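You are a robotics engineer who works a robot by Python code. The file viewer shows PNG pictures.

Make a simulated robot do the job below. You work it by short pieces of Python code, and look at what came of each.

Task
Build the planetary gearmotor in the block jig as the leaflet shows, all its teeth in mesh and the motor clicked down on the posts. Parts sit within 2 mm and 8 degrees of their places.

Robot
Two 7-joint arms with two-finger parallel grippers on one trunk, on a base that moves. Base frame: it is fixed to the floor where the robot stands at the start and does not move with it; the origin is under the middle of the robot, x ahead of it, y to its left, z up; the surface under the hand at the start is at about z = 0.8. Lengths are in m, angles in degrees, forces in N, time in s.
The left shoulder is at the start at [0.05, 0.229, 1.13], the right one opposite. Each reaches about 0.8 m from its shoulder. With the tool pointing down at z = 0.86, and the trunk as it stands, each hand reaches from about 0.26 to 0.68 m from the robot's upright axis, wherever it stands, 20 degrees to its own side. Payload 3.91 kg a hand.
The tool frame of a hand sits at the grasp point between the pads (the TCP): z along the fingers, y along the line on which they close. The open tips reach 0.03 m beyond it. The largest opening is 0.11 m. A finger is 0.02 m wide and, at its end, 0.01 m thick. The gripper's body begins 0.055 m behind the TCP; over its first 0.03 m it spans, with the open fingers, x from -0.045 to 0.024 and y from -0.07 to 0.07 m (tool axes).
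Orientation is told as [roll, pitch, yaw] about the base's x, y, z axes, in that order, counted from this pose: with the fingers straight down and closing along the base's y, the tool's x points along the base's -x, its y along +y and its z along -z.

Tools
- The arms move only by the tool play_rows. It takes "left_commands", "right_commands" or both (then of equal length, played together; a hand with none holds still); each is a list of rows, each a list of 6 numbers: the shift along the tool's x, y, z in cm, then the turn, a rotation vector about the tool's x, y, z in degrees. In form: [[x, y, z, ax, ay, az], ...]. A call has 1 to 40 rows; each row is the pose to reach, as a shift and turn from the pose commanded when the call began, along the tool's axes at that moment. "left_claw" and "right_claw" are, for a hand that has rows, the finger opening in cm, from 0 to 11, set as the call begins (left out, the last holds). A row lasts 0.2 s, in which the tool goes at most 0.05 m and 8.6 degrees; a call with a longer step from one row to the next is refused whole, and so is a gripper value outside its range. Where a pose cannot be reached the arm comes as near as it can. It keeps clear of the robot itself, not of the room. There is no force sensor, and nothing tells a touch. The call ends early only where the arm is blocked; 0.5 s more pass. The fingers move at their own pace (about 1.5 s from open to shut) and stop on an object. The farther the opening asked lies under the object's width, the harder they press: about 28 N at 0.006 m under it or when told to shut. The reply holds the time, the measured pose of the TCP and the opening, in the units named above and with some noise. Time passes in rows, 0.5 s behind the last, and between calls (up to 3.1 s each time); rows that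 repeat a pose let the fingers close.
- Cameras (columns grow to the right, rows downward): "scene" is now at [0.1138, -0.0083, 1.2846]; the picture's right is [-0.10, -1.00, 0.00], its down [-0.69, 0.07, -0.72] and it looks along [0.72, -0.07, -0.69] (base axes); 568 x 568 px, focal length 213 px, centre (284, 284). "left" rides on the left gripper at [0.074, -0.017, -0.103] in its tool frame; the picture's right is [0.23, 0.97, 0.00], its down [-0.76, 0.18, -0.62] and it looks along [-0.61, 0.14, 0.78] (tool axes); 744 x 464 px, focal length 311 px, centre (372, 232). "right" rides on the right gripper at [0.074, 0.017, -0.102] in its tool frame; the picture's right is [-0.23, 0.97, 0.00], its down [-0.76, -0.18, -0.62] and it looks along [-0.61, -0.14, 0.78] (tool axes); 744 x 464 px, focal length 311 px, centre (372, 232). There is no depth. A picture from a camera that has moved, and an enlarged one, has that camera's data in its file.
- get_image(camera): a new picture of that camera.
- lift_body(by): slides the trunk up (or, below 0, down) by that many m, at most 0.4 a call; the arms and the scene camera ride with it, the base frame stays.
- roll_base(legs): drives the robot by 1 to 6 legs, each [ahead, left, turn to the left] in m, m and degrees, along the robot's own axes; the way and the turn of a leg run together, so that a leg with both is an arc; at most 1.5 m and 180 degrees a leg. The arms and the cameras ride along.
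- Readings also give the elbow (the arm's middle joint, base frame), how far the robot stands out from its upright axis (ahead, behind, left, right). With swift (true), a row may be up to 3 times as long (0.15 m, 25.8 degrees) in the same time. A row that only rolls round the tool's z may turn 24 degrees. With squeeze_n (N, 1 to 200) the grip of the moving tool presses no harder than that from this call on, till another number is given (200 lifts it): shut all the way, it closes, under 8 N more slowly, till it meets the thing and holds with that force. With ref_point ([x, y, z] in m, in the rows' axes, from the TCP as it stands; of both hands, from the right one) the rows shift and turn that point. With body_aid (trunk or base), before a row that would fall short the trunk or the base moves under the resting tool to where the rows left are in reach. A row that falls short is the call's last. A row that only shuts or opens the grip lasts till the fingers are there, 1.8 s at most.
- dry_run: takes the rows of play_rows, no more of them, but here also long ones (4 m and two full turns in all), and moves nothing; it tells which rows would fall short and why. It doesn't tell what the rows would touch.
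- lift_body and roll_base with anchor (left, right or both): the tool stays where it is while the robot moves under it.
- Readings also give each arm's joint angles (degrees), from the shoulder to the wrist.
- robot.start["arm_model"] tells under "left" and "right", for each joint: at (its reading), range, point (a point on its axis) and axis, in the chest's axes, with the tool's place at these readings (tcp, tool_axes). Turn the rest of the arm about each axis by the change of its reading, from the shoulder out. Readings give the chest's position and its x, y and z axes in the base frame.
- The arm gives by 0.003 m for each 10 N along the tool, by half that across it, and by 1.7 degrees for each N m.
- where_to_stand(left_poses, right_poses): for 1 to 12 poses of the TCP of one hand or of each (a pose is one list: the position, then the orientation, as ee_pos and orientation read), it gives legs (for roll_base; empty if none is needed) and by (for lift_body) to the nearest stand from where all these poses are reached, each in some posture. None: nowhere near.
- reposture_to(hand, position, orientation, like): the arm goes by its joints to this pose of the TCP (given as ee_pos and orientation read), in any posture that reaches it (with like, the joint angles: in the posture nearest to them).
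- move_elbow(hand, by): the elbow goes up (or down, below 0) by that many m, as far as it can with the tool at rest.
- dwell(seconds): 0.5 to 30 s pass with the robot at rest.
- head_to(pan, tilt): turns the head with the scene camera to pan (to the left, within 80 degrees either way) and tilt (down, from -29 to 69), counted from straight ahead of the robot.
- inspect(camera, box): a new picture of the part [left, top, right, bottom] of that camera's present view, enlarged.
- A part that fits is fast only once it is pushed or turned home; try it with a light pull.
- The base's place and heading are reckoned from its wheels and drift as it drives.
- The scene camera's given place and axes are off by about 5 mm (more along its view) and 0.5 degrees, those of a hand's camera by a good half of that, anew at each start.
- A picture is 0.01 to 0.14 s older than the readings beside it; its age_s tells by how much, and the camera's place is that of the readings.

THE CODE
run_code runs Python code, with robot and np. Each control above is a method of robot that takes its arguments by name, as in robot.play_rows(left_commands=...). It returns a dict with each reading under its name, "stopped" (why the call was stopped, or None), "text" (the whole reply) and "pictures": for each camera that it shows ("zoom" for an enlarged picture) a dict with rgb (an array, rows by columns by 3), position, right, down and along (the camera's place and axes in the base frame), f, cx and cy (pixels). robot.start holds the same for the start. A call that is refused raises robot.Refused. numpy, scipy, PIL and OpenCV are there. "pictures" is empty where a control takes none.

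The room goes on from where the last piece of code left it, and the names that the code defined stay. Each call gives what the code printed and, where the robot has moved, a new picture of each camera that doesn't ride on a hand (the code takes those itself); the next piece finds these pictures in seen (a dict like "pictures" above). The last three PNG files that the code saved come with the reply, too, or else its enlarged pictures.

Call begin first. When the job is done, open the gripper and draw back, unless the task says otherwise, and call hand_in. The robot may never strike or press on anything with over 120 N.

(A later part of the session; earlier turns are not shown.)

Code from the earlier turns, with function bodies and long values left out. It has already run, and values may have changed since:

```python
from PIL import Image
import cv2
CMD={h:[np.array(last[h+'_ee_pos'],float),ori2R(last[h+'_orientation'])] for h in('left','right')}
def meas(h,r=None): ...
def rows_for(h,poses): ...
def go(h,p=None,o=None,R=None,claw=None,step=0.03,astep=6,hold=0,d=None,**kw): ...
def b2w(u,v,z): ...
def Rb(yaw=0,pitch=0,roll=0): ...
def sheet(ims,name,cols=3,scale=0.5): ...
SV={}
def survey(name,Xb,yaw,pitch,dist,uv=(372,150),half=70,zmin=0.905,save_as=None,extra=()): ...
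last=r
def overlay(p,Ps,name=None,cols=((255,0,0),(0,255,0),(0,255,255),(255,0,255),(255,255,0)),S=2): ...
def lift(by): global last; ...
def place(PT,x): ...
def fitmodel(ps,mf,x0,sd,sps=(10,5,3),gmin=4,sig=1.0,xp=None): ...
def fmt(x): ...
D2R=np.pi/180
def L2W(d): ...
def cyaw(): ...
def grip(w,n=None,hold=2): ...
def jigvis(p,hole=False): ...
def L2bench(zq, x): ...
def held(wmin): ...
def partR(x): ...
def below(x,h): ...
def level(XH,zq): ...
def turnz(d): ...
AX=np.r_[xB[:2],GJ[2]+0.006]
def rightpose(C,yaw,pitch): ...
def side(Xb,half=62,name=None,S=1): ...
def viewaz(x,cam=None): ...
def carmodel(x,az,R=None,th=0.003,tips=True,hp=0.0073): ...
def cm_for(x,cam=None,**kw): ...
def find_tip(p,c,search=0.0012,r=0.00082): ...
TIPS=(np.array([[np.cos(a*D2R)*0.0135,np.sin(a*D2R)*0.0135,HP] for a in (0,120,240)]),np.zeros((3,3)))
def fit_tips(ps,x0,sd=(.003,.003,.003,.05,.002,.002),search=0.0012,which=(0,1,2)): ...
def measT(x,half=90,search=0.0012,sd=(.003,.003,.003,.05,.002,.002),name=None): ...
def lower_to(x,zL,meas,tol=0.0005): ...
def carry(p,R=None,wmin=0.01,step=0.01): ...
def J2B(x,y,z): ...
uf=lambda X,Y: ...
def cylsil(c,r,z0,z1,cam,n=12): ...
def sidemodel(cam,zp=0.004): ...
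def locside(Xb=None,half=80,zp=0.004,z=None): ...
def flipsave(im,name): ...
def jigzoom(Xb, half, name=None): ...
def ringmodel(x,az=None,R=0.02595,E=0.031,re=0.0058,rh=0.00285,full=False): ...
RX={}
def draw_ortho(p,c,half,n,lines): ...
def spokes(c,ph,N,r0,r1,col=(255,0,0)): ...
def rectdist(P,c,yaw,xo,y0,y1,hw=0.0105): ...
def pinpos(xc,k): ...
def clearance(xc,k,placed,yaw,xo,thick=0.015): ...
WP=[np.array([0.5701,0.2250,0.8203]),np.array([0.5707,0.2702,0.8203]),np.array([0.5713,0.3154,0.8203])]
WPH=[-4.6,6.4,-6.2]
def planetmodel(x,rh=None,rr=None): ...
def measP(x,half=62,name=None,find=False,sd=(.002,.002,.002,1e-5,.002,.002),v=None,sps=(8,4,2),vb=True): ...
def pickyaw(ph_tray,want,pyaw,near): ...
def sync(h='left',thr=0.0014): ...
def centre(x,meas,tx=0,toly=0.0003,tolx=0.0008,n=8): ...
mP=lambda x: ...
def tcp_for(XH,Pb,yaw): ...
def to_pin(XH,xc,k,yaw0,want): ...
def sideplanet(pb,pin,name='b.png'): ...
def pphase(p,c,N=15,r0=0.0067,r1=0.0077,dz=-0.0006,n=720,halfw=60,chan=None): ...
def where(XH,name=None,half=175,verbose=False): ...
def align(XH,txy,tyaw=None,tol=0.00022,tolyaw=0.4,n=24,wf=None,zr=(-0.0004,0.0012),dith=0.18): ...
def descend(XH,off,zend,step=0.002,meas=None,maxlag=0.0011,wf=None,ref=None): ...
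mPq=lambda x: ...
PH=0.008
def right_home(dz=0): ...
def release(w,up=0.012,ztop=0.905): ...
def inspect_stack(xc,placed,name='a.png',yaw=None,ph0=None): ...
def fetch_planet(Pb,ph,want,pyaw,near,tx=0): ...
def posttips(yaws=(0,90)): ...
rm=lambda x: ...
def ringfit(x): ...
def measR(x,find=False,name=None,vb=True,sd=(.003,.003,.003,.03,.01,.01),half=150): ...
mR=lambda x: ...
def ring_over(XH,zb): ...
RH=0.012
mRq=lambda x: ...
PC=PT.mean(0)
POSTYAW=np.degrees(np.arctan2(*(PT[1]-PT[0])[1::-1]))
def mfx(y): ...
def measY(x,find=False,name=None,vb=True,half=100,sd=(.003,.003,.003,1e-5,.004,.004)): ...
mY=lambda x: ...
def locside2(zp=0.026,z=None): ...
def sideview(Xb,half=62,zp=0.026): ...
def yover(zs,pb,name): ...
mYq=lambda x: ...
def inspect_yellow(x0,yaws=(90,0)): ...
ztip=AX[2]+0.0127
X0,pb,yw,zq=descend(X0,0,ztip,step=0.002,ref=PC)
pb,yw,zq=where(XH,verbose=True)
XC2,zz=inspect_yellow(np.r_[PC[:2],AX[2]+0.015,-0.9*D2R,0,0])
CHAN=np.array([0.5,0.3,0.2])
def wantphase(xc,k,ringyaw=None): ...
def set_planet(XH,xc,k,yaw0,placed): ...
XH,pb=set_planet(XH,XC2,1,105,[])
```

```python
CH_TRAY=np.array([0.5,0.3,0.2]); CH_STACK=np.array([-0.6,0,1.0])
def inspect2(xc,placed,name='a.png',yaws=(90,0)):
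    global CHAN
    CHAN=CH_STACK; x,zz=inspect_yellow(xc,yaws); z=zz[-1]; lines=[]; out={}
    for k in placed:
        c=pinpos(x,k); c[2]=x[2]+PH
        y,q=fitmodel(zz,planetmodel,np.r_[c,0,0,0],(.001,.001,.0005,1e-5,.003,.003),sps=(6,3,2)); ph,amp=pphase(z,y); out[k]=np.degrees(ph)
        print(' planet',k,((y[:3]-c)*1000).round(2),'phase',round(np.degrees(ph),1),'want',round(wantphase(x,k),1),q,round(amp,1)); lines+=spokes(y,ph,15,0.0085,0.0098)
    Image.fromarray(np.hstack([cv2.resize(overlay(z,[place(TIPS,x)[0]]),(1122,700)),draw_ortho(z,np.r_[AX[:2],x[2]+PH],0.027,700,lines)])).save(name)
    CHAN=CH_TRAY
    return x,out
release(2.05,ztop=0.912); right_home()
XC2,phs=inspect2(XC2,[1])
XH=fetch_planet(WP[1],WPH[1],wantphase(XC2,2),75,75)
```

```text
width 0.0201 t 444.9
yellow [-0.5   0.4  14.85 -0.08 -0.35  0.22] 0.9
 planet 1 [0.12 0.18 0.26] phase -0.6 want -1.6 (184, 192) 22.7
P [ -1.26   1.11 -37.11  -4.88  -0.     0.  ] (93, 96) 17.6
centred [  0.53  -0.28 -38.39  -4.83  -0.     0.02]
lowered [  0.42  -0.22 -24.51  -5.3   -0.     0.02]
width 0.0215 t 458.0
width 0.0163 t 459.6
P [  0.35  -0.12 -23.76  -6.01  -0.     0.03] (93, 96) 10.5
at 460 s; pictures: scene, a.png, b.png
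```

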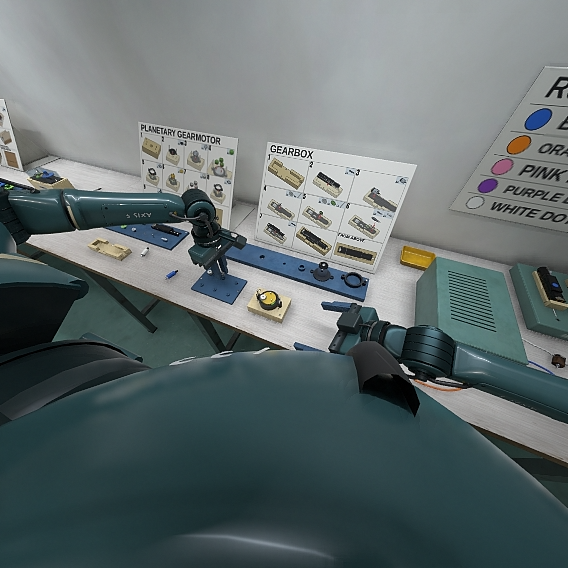

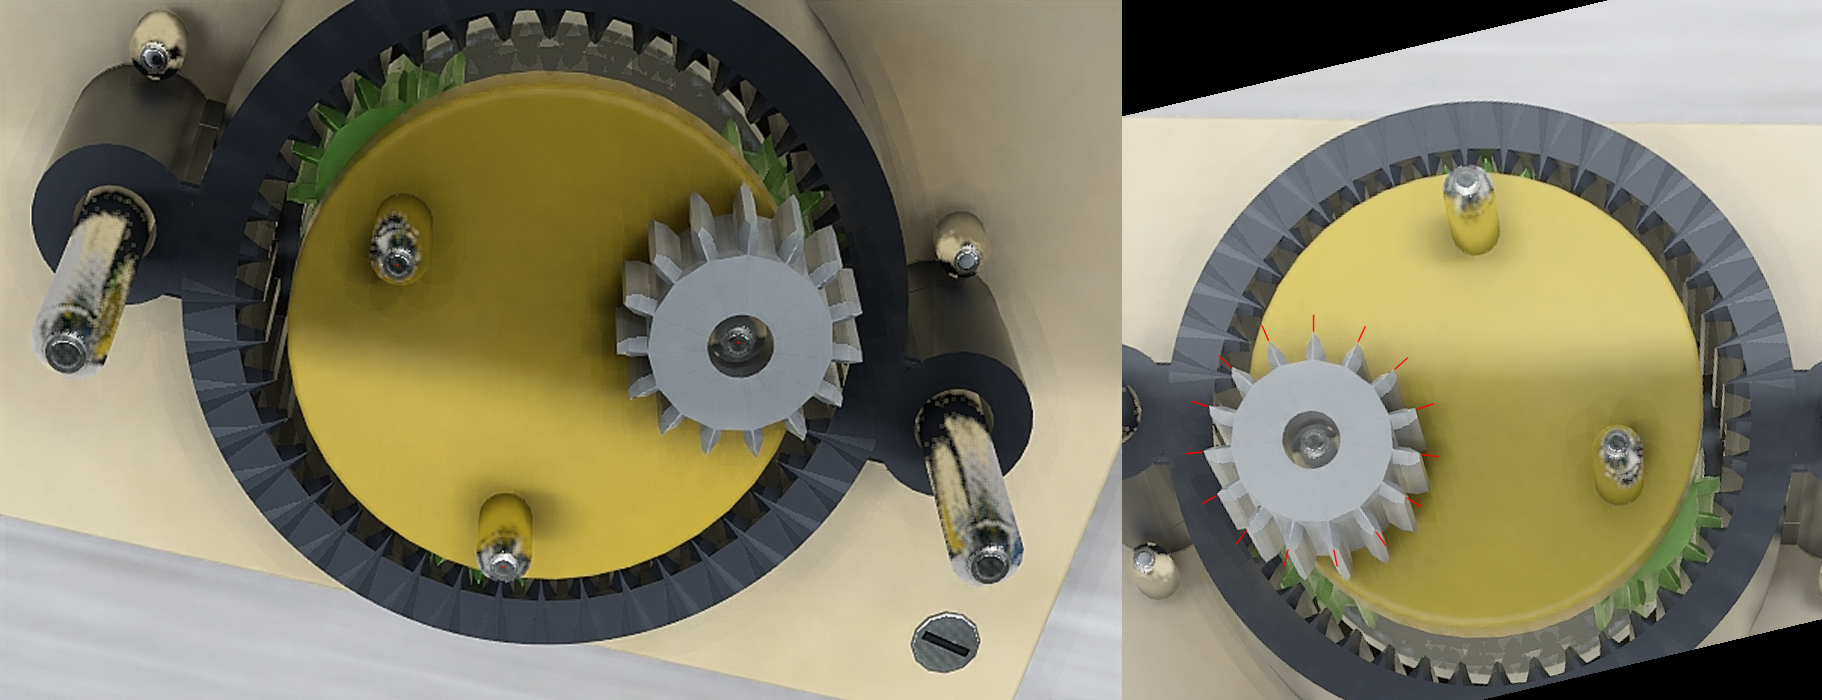

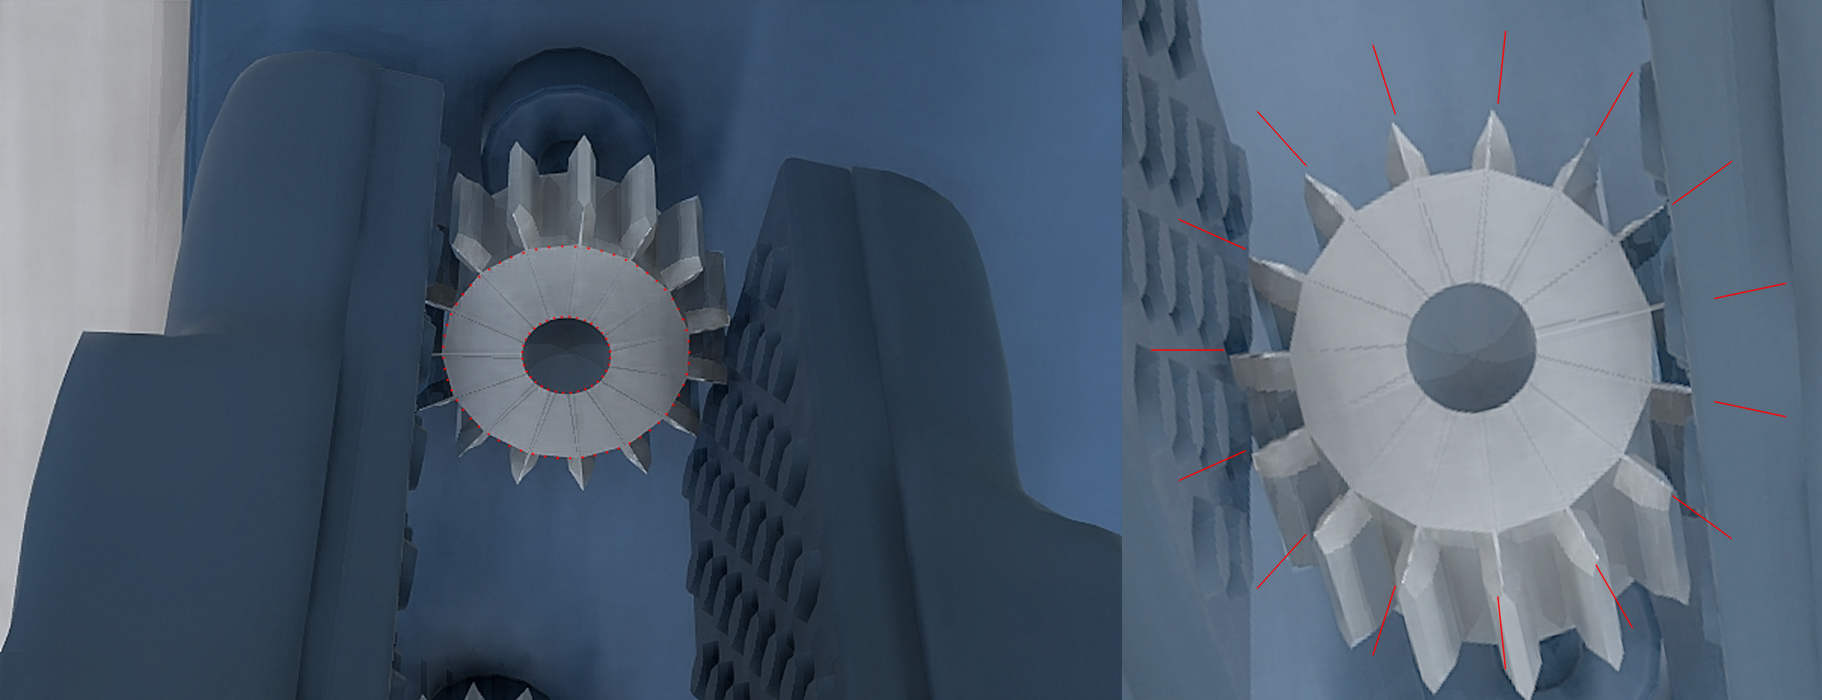

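```python
XH[3]=-4.9*D2R
XH,pb=set_planet(XH,XC2,2,75,[1])
```

```text
place yaw 75.3
in hand [  0.28  -0.12 -23.62  -4.9   -0.     0.02] clearance mm 4.1
align [np.float64(2.72), np.float64(0.28), np.float64(0.25), np.float64(0.35), np.float64(0.28), np.float64(0.73), np.float64(0.84), np.float64(0.81), np.float64(0.65), np.float64(0.64), np.float64(0.32), np.float64(0.32), np.float64(0.71), np.float64(0.42), np.float64(0.34)] left [-0.12  0.32] yaw 70.08 z 34.14
  down [-0.22  0.43 32.15] 70.0 in hand [  0.35  -0.1  -23.76  -4.9    0.     0.03]
  down [ 0.01  0.46 30.29] 70.0 in hand [  0.3   -0.12 -23.67  -4.9    0.     0.03]
  down [-0.1   0.41 28.  ] 70.1 in hand [  0.38  -0.09 -23.81  -4.9    0.     0.03]
  down [ 0.1   0.47 25.99] 70.1 in hand [  0.41  -0.07 -23.88  -4.9    0.01   0.02]
  down [ 0.11  0.3  23.99] 70.1 in hand [  0.32  -0.13 -23.71  -4.9   -0.     0.03]
  down [ 0.02  0.19 23.01] 70.1 in hand [  0.28  -0.12 -23.64  -4.9   -0.     0.03]
P [  0.29  -0.12 -23.66  -5.46  -0.01   0.04] (82, 96) 6.6
at 477 s; pictures: scene, b.png, a.png
```

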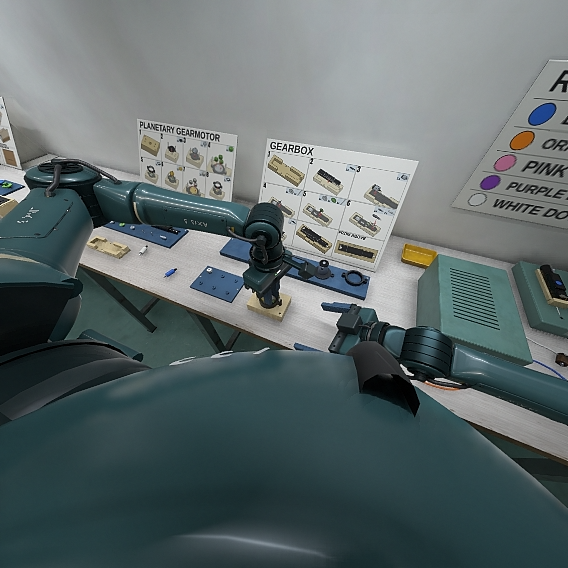

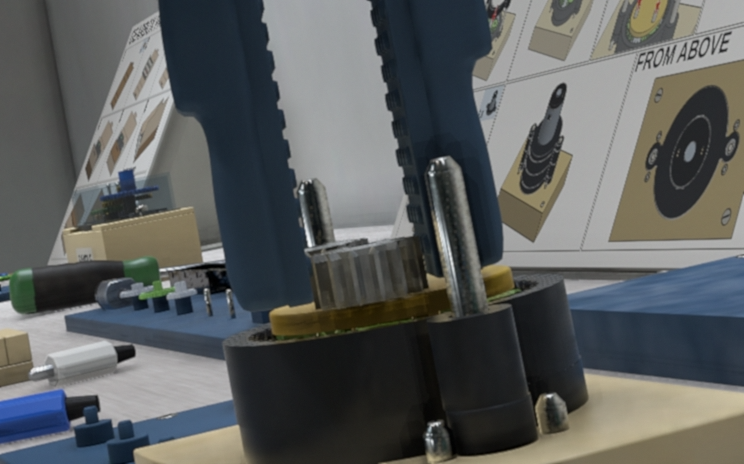

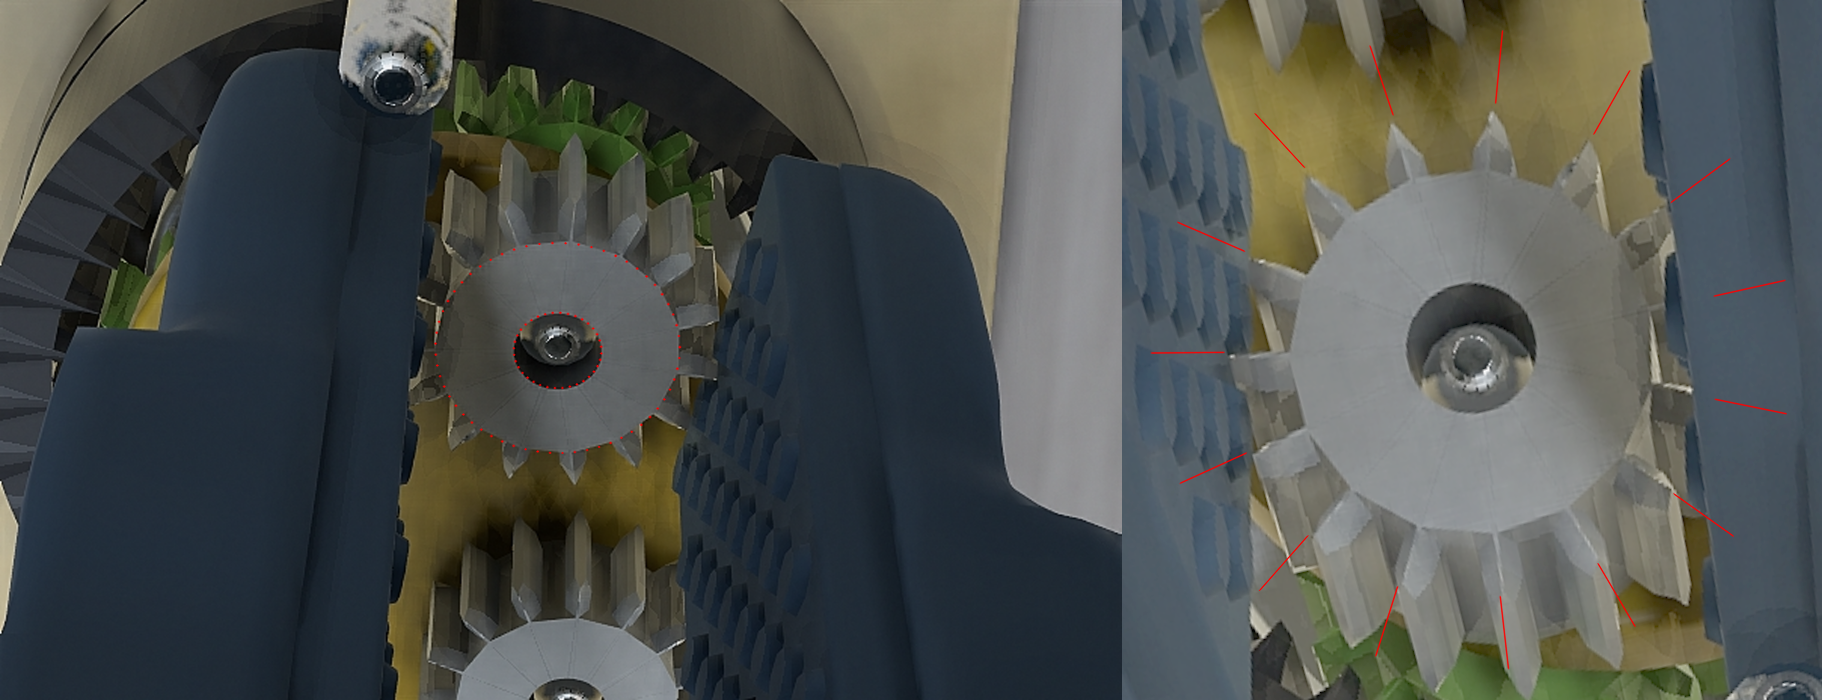

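```python
release(2.05,ztop=0.912); right_home()
XC2,phs=inspect2(XC2,[1,2])
XH=fetch_planet(WP[2],WPH[2],wantphase(XC2,0),0,0,tx=-0.003)
```

```text
width 0.0214 t 478.1
yellow [-0.46  0.51 14.88 -0.37 -0.37 -0.11] 0.7
 planet 1 [0.12 0.08 0.26] phase -0.9 want -1.1 (183, 192) 23.9
 planet 2 [-0.    0.16  0.29] phase -1.7 want -1.1 (186, 192) 18.1
P [ -4.27  -1.75 -37.66  -1.03   0.     0.01] (85, 96) 13.9
centred [ -2.85   0.64 -37.    -1.13   0.08   0.04]
lowered [ -3.05   0.58 -24.51  -1.79   0.09   0.04]
width 0.0214 t 493.2
width 0.0159 t 494.8
P [ -3.04  -0.02 -23.62  11.41   0.07   0.04] (59, 96) 14.3
at 496 s; pictures: scene, a.png, b.png
```

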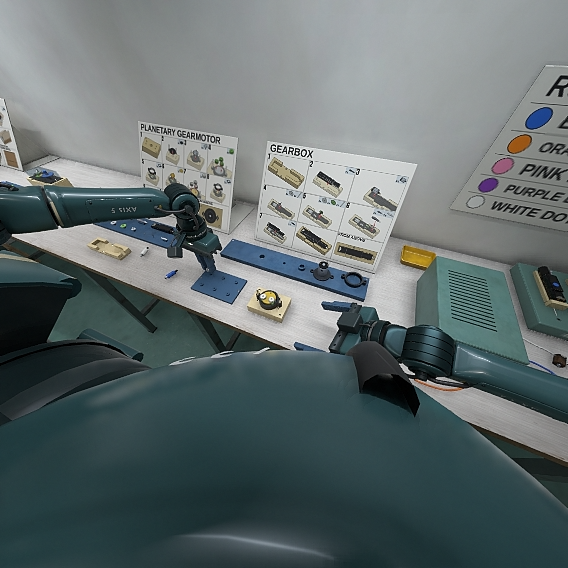

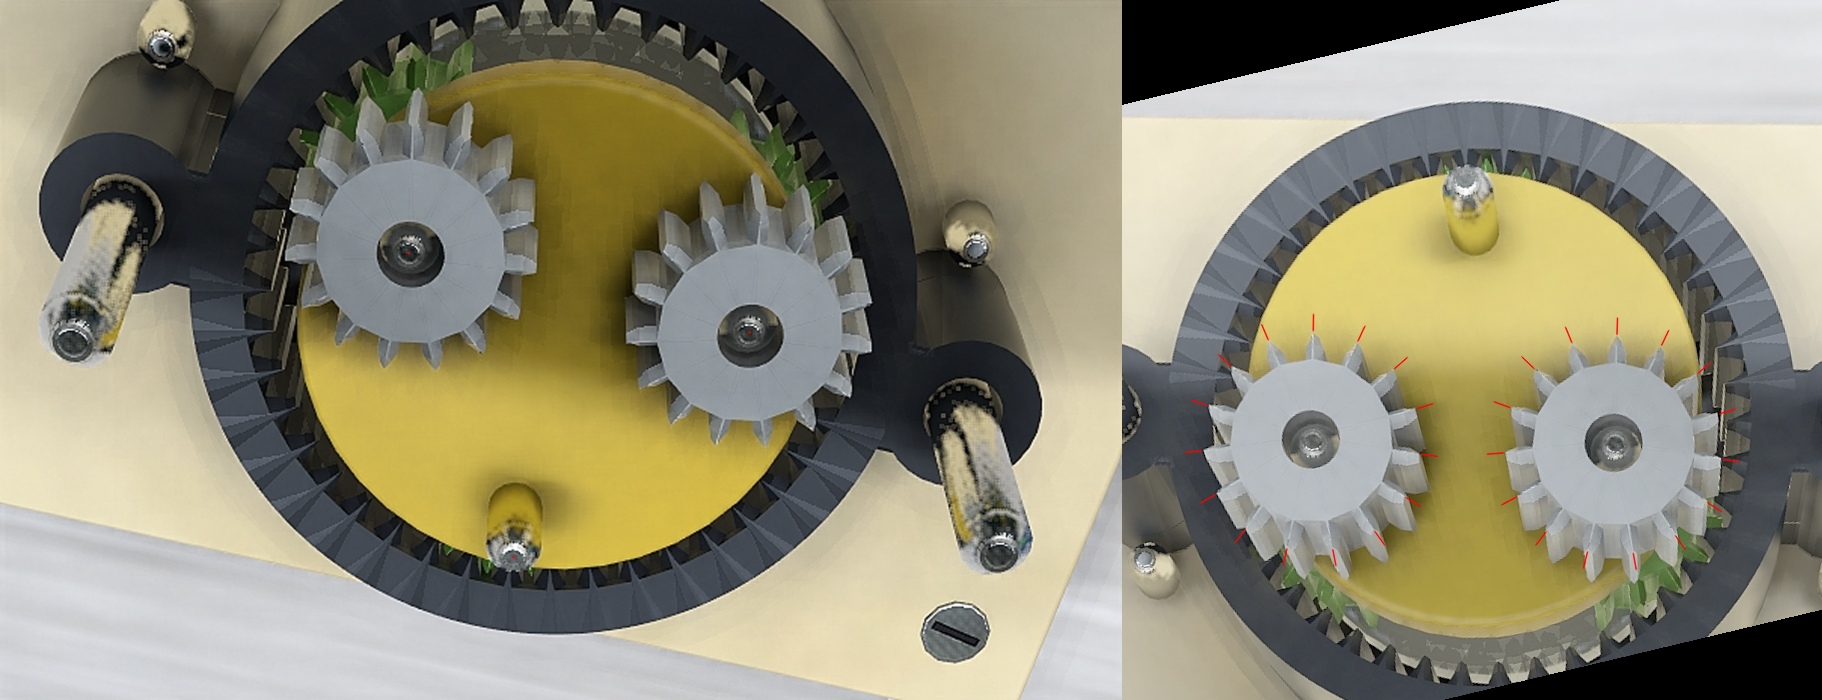

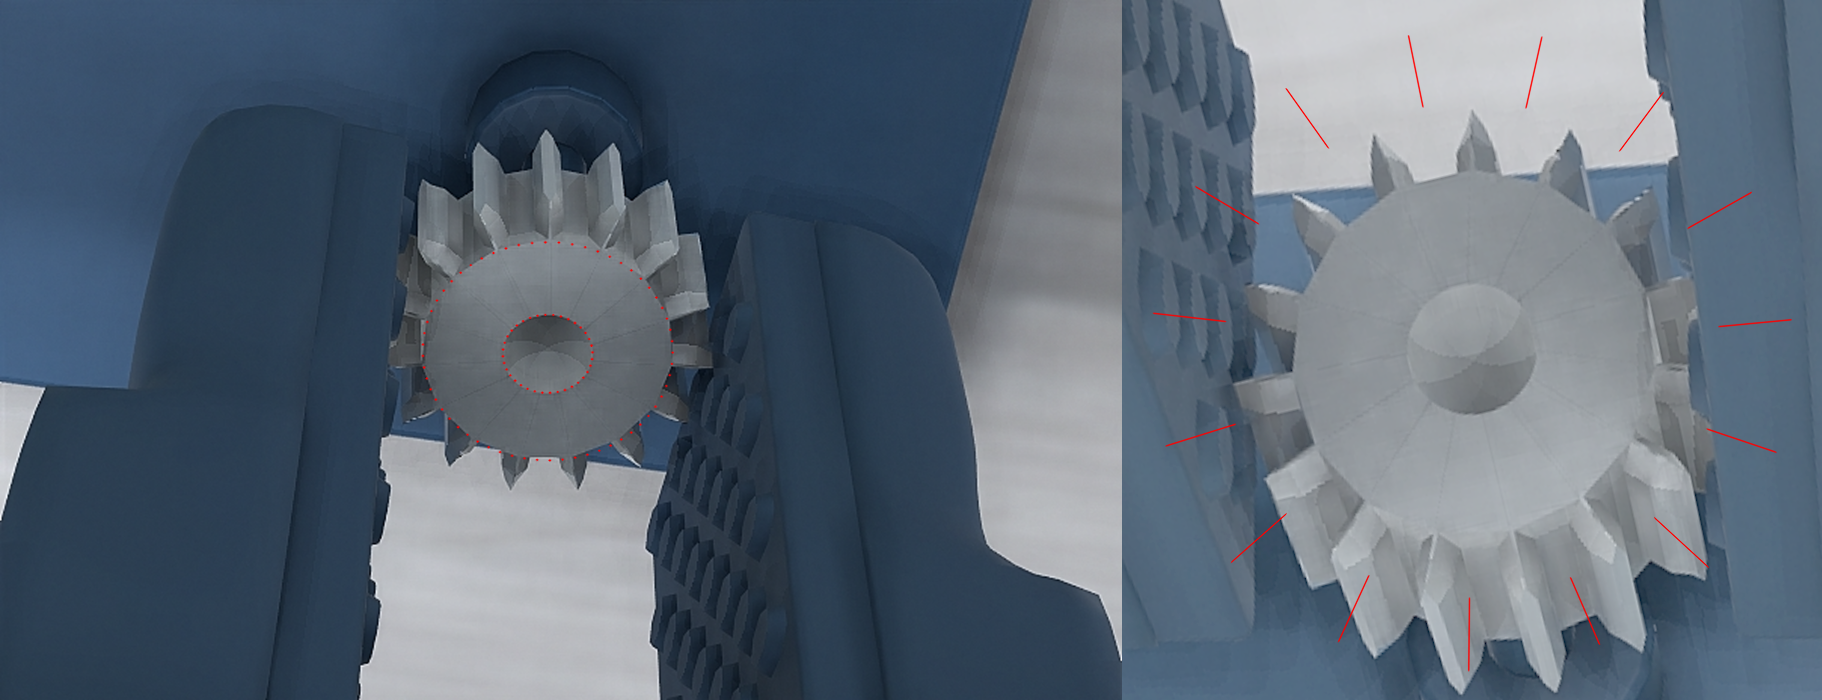

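```python
XH[3]=-0.4*D2R; XH[4:]=0
XH,pb=set_planet(XH,XC2,0,0,[1,2])
```

```text
place yaw -0.7
in hand [ -2.68   0.05 -24.29  -0.4   -0.04  -0.  ] clearance mm 3.9
align [np.float64(2.17), np.float64(0.53), np.float64(0.66), np.float64(0.35), np.float64(0.2)] left [-0.19 -0.07] yaw -1.17 z 33.91
  down [-0.12  0.05 32.22] -1.2 in hand [ -2.69   0.05 -24.31  -0.4   -0.08  -0.  ]
  down [ 2.97 -0.1  30.37] -1.2 in hand [ -2.89  -0.01 -23.9   -0.4   -0.11   0.  ]
  down [-0.34 -0.08 28.44] -1.2 in hand [ -2.85   0.02 -23.98  -0.4   -0.14   0.01]
  down [ 0.16 -0.07 25.61] -1.2 in hand [ -2.54   0.08 -24.54  -0.4   -0.17   0.02]
  down [-0.21 -0.19 24.23] -1.2 in hand [ -2.89  -0.   -23.91  -0.4   -0.2    0.03]
  down [-0.35 -0.1  23.51] -1.2 in hand [ -3.09  -0.04 -23.54  -0.4   -0.22   0.04]
P [ -3.13  -0.06 -23.47 -11.88  -0.24   0.05] (63, 96) 21.3
at 507 s; pictures: scene, b.png, a.png
```

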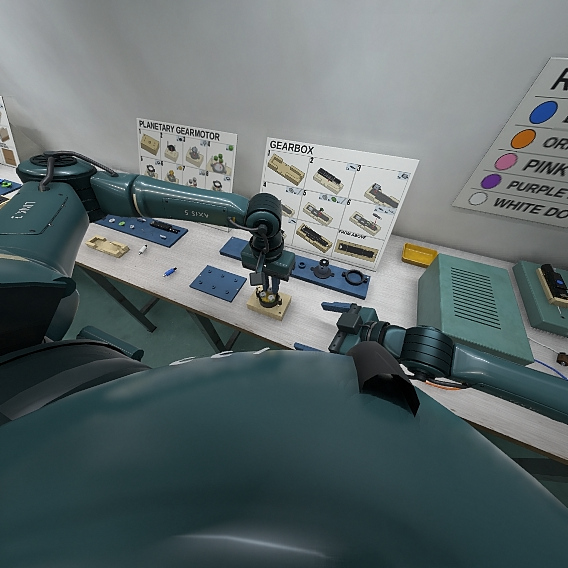

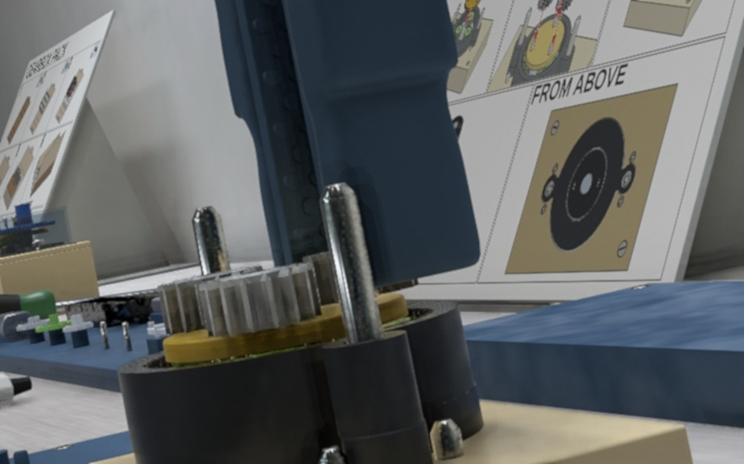

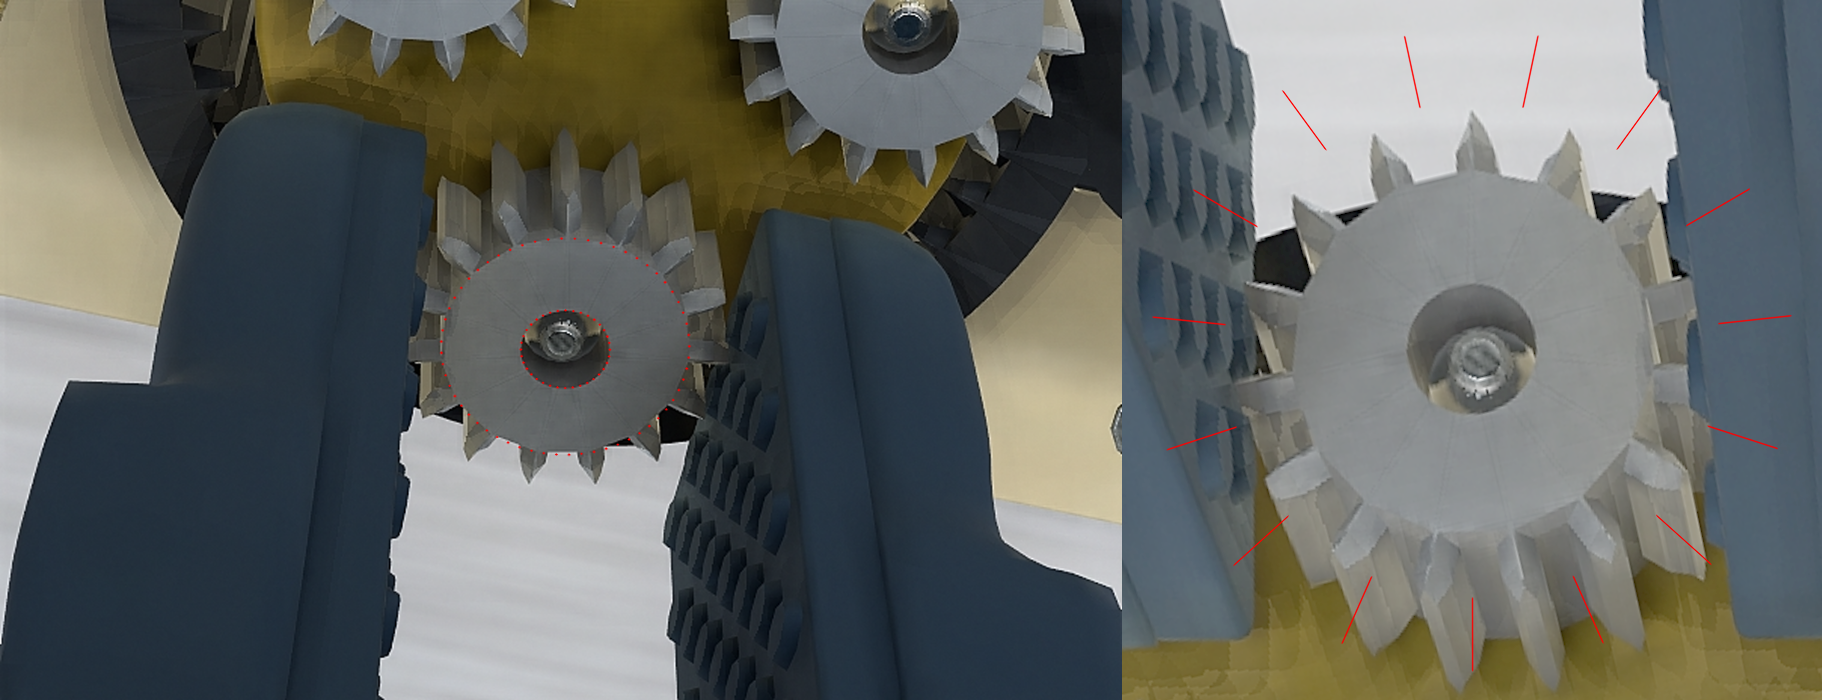

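```python
release(2.05,ztop=0.912); right_home()
XC2,phs=inspect2(XC2,[0,1,2])
PT=posttips(); PC=PT.mean(0); POSTYAW=np.degrees(np.arctan2(*(PT[1]-PT[0])[1::-1])); print((PC-AX)*1000,POSTYAW)
r2=RX['ring2'].copy(); r2[:2]+=[-0.002,-0.001]; sync()
print(robot.dry_run(left_commands=rows_for('left',[(b2w(0.68,0.10,0.915),Rb(90)),(b2w(r2[0],r2[1],0.915),Rb(89.4)),(b2w(r2[0],r2[1],0.868),Rb(89.4))]))['text'])
```

```text
width 0.0211 t 508.6
yellow [-0.68  0.42 14.82 -1.1  -0.39 -0.17] 0.5
 planet 0 [ 0.19 -0.01  0.31] phase -0.5 want 0.2 (189, 192) 3.6
 planet 1 [0.11 0.06 0.33] phase -1.6 want 0.2 (186, 192) 22.5
 planet 2 [0.12 0.17 0.33] phase -2.5 want 0.2 (186, 192) 16.1
post [ -0.75 -30.84  33.29] [array([0.2, 0.2]), array([ 0.2, -0.2])]
post [-0.11 31.04 33.4 ] [array([0.5, 0.7]), array([ 0.5, -0.6])]
[-0.42926649  0.09959513 33.34675432] 89.4107647916601
every row is in reach
at 521 s; pictures: scene, a.png
```

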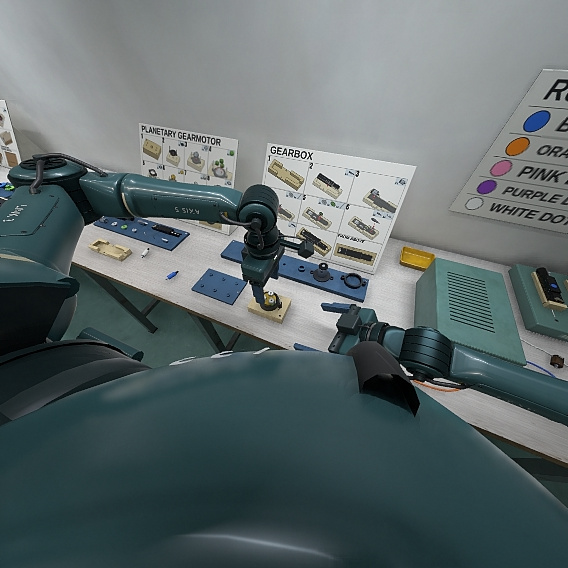

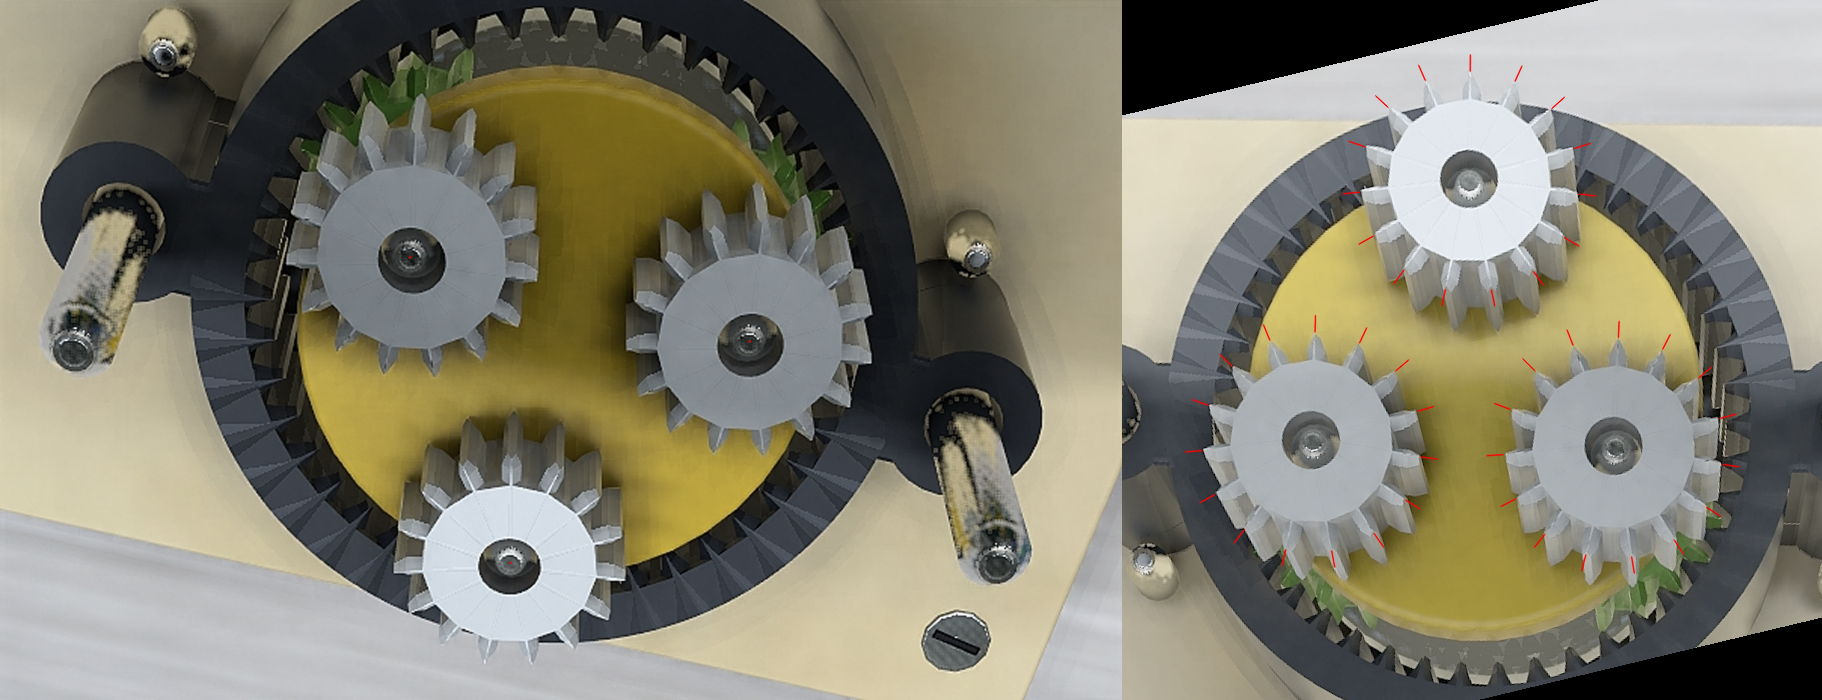

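```python
go('left',p=b2w(0.68,0.10,0.915),R=Rb(90),claw=6.6,verbose=False)
go('left',p=b2w(r2[0],r2[1],0.915),R=Rb(89.4),verbose=False); sync()
go('left',p=b2w(r2[0],r2[1],0.868),step=0.015,hold=1)
x,v=measR(np.r_[0,0,0.828-meas('left')[0][2],0,0,0],find=True,name='a.png'); print(last['left_joint angles'],last['left_elbow'],last['chest position'])
```

```text
left t 526.2 pos [ 0.6539 -0.2672  0.8682] ori [-0.1, 0.3, 75.2] w 0.0661 err mm [ 0.5 -1.3  0.2] deg [-0.32 -0.02  0.2 ]
R [  0.77   1.63 -40.98  -0.12   0.04  -0.15] (152, 160)
[79.3, 1.7, -92.3, 55.7, -97.3, 81.6, -35.5] [0.5323, 0.003, 1.1053] [0.133, -0.1166, 1.1621]
at 526 s; pictures: scene, a.png
```

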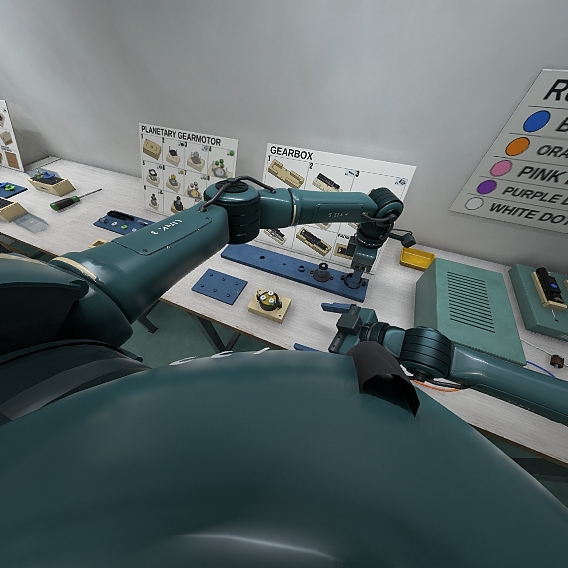

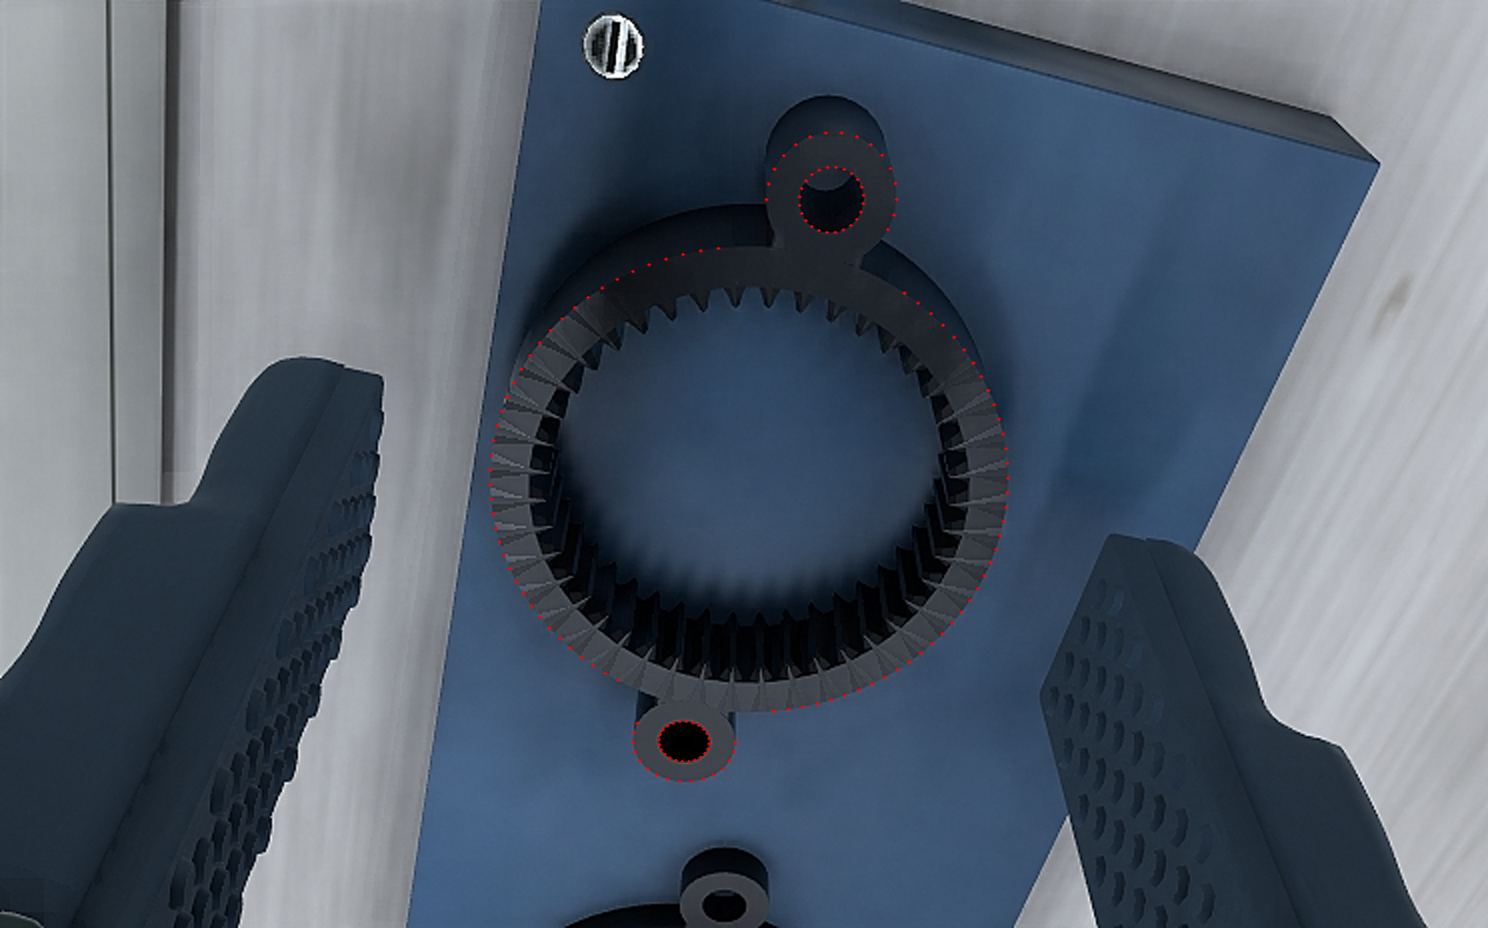

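```python
x=centre(x,mR,toly=0.0004); x=lower_to(x,-0.0208,mR,tol=0.0007); print(fmt(x))
grip(5.7); grip(0,15,hold=4); x,v=measR(x); lift(0.02); held(0.045); x,v=measR(x)
sync(); p=CMD['left'][0].copy(); p[2]=0.914; carry(p,wmin=0.045); carry(b2w(0.66,0.08,0.914),wmin=0.045,step=0.012); x,v=measR(x)
ring_over(x,PC[2]+RH+0.003); right_home(0.015)
XH,v=measR(x); pb,yw,zq=where(below(XH,RH),verbose=True); print((pb-PC)*1000,yw-POSTYAW)
side(AX+[0,0,0.025],70,'b.png');
```

```text
[  0.23   0.34 -21.3   -0.12   0.1   -0.17]
width 0.057 t 530.0
width 0.0509 t 531.6
R [  0.05   0.   -20.88  -0.16   0.09  -0.24] (143, 160)
R [  0.07   0.02 -20.91  -0.17   0.04  -0.26] (146, 160)
R [  0.02  -0.03 -20.82  -0.13   0.06  -0.15] (145, 160)
R [  0.05   0.   -20.9   -0.16   0.07  -0.22] (145, 160)
part-jig mm [ 0.88  2.33 42.81] yaw 89.26 tilt [-0.12 -0.06] (90, 116)
[1.34472563 2.34531571 3.45955308] -0.15478423458482382
at 542 s; pictures: scene, b.png
```

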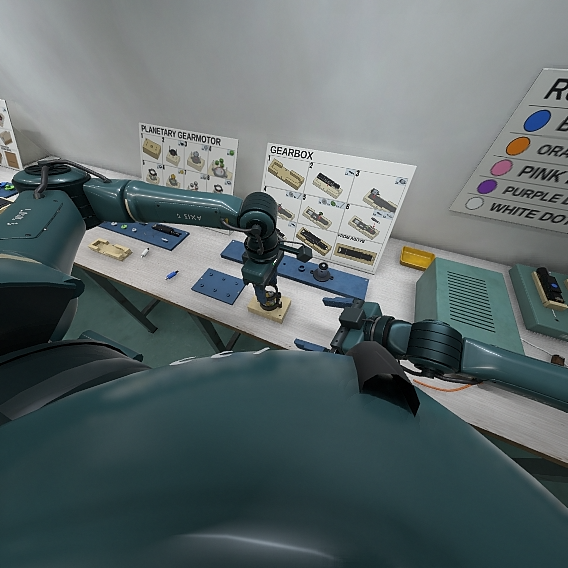

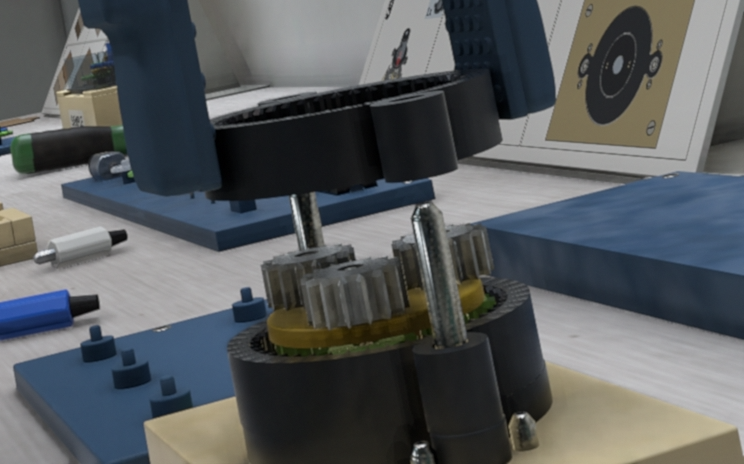

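```python
lift(-0.0015)
TG=PC+[0.0001,0.0001,0]
pb,yw,zq=align(below(XH,RH),TG,POSTYAW,tolyaw=0.3)
XH,pb,yw,zq=descend(XH,RH,AX[2]+0.0245,step=0.003,meas=mRq,ref=PC,maxlag=0.0014)
if pb[2]<AX[2]+0.0255:
    XH,pb,yw,zq=descend(XH,RH,AX[2]+0.012,step=0.002,meas=mRq,ref=PC,maxlag=0.0014)
measR(XH,name='a.png'); side(AX+[0,0,0.018],70,'b.png');
```

```text
align [np.float64(2.37), np.float64(1.12), np.float64(0.62), np.float64(0.54), np.float64(0.5), np.float64(0.48), np.float64(0.53), np.float64(0.6), np.float64(0.47), np.float64(0.64), np.float64(0.64), np.float64(0.65), np.float64(0.64), np.float64(0.63), np.float64(0.39), np.float64(0.45), np.float64(0.37)] left [-0.18  0.32] yaw 89.38 z 36.41
  down [ 0.32  0.58 33.26] 89.2 in hand [  0.1    0.01 -20.98  -0.17   0.09  -0.29]
  down [ 0.37  0.67 30.74] 89.3 in hand [  0.09   0.02 -20.98  -0.18   0.09  -0.28]
  down [ 0.44  0.61 26.8 ] 89.4 in hand [  0.09   0.01 -20.97  -0.15   0.11  -0.26]
  down [ 0.33  0.55 25.05] 89.3 in hand [  0.1    0.   -20.98  -0.14   0.12  -0.25]
  down [ 0.4   0.6  24.03] 89.4 in hand [  0.08  -0.01 -20.93  -0.12   0.11  -0.2 ]
  down [ 0.42  0.64 21.82] 89.4 in hand [  0.1    0.01 -20.99  -0.14   0.11  -0.25]
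  down [ 0.38  0.57 19.8 ] 89.3 in hand [  0.09   0.   -20.97  -0.14   0.1   -0.24]
  down [ 0.32  0.64 17.65] 89.4 in hand [  0.08   0.01 -20.96  -0.11   0.11  -0.21]
  down [ 0.34  0.68 16.27] 89.4 in hand [  0.09   0.01 -20.97  -0.12   0.09  -0.23]
  down [ 0.36  0.74 14.01] 89.4 in hand [  0.1    0.02 -21.    -0.15   0.09  -0.29]
  down [ 0.56  0.68 11.89] 89.3 in hand [  0.11   0.02 -21.03  -0.15   0.09  -0.34]
R [  0.11   0.02 -21.02  -0.14   0.09  -0.33] (126, 160)
at 557 s; pictures: scene, a.png, b.png
```

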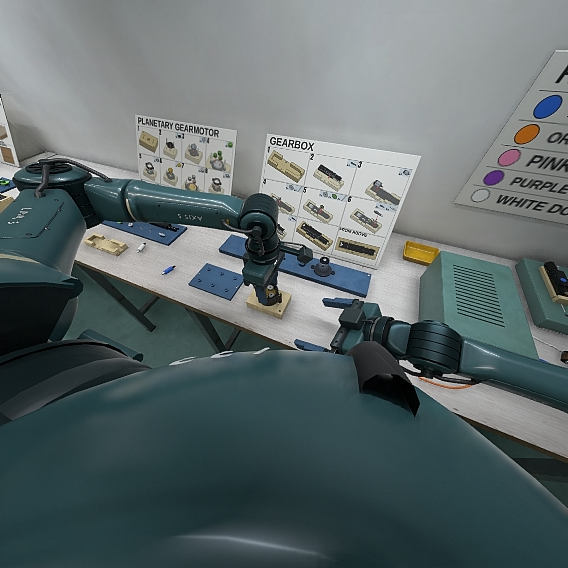

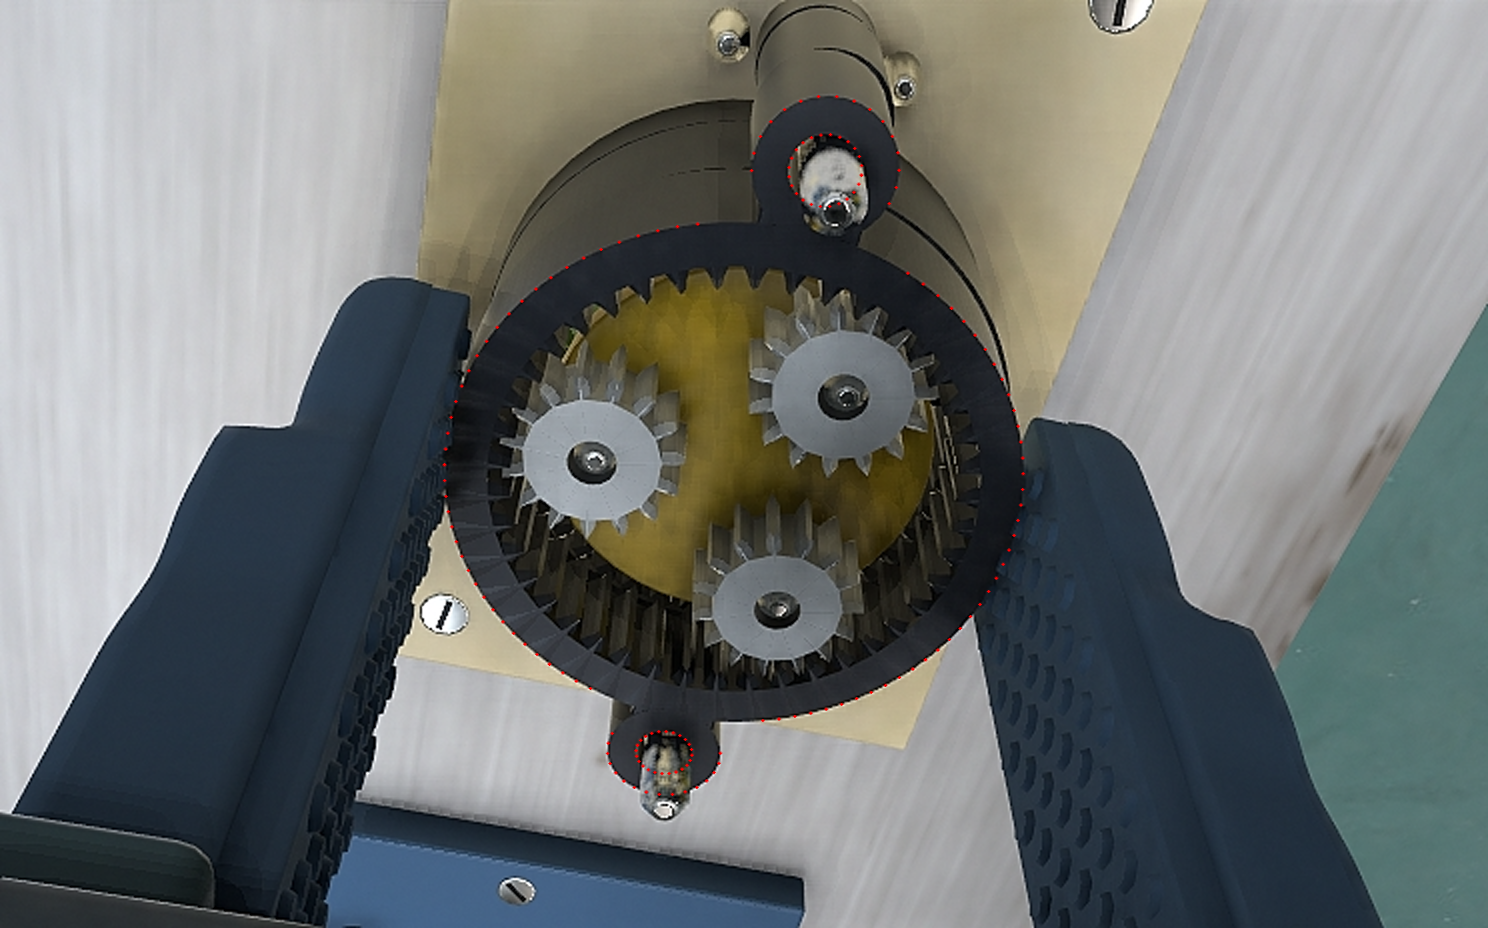

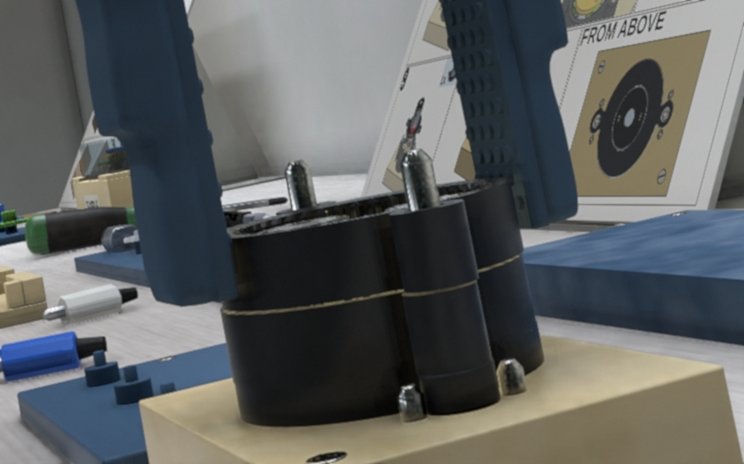

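```python
lift(-0.0013); where(below(XH,RH),verbose=True)
release(6.2,up=0.015,ztop=0.915); right_home()
XC2,phs=inspect2(XC2,[0,1,2])
PT=posttips(); PC=PT.mean(0); POSTYAW=np.degrees(np.arctan2(*(PT[1]-PT[0])[1::-1])); print((PC-AX)*1000,POSTYAW)
SV['mot']=[]; MC=np.array([0.689,-0.002,0.83]); sync()
go('left',p=b2w(0.64,0.05,0.925),R=Rb(45),claw=9,verbose=False)
for yaw,pitch,dist,uv in [(0,0,0.21,(372,180)),(90,0,0.21,(372,170))]:
    survey('mot',MC,yaw,pitch,dist,uv=uv,half=110,zmin=0.915)
sheet([v[1] for v in SV['mot']],'b.png',cols=2,scale=1)
```

```text
part-jig mm [ 0.09  0.62 17.46] yaw 89.33 tilt [-0.1  -0.16] (91, 116)
width 0.0619 t 558.3
yellow [-0.38  0.54 15.   -0.9  -0.37  0.25] 1.2
 planet 0 [ 0.18 -0.01  0.24] phase -0.2 want -0.0 (192, 192) 15.1
 planet 1 [0.23 0.03 0.26] phase -1.6 want -0.0 (190, 192) 19.2
 planet 2 [0.31 0.   0.29] phase 1.5 want -0.0 (188, 192) 15.0
post [ -0.38 -30.65  33.26] [array([0., 0.]), array([ 0., -0.])]
post [ 0.19 31.16 33.49] [array([-0.1, -0.2]), array([-0.1,  0.2])]
[-0.09205224  0.25459871 33.37340487] 89.47467291191042
at 577 s; pictures: scene, a.png, b.png
```

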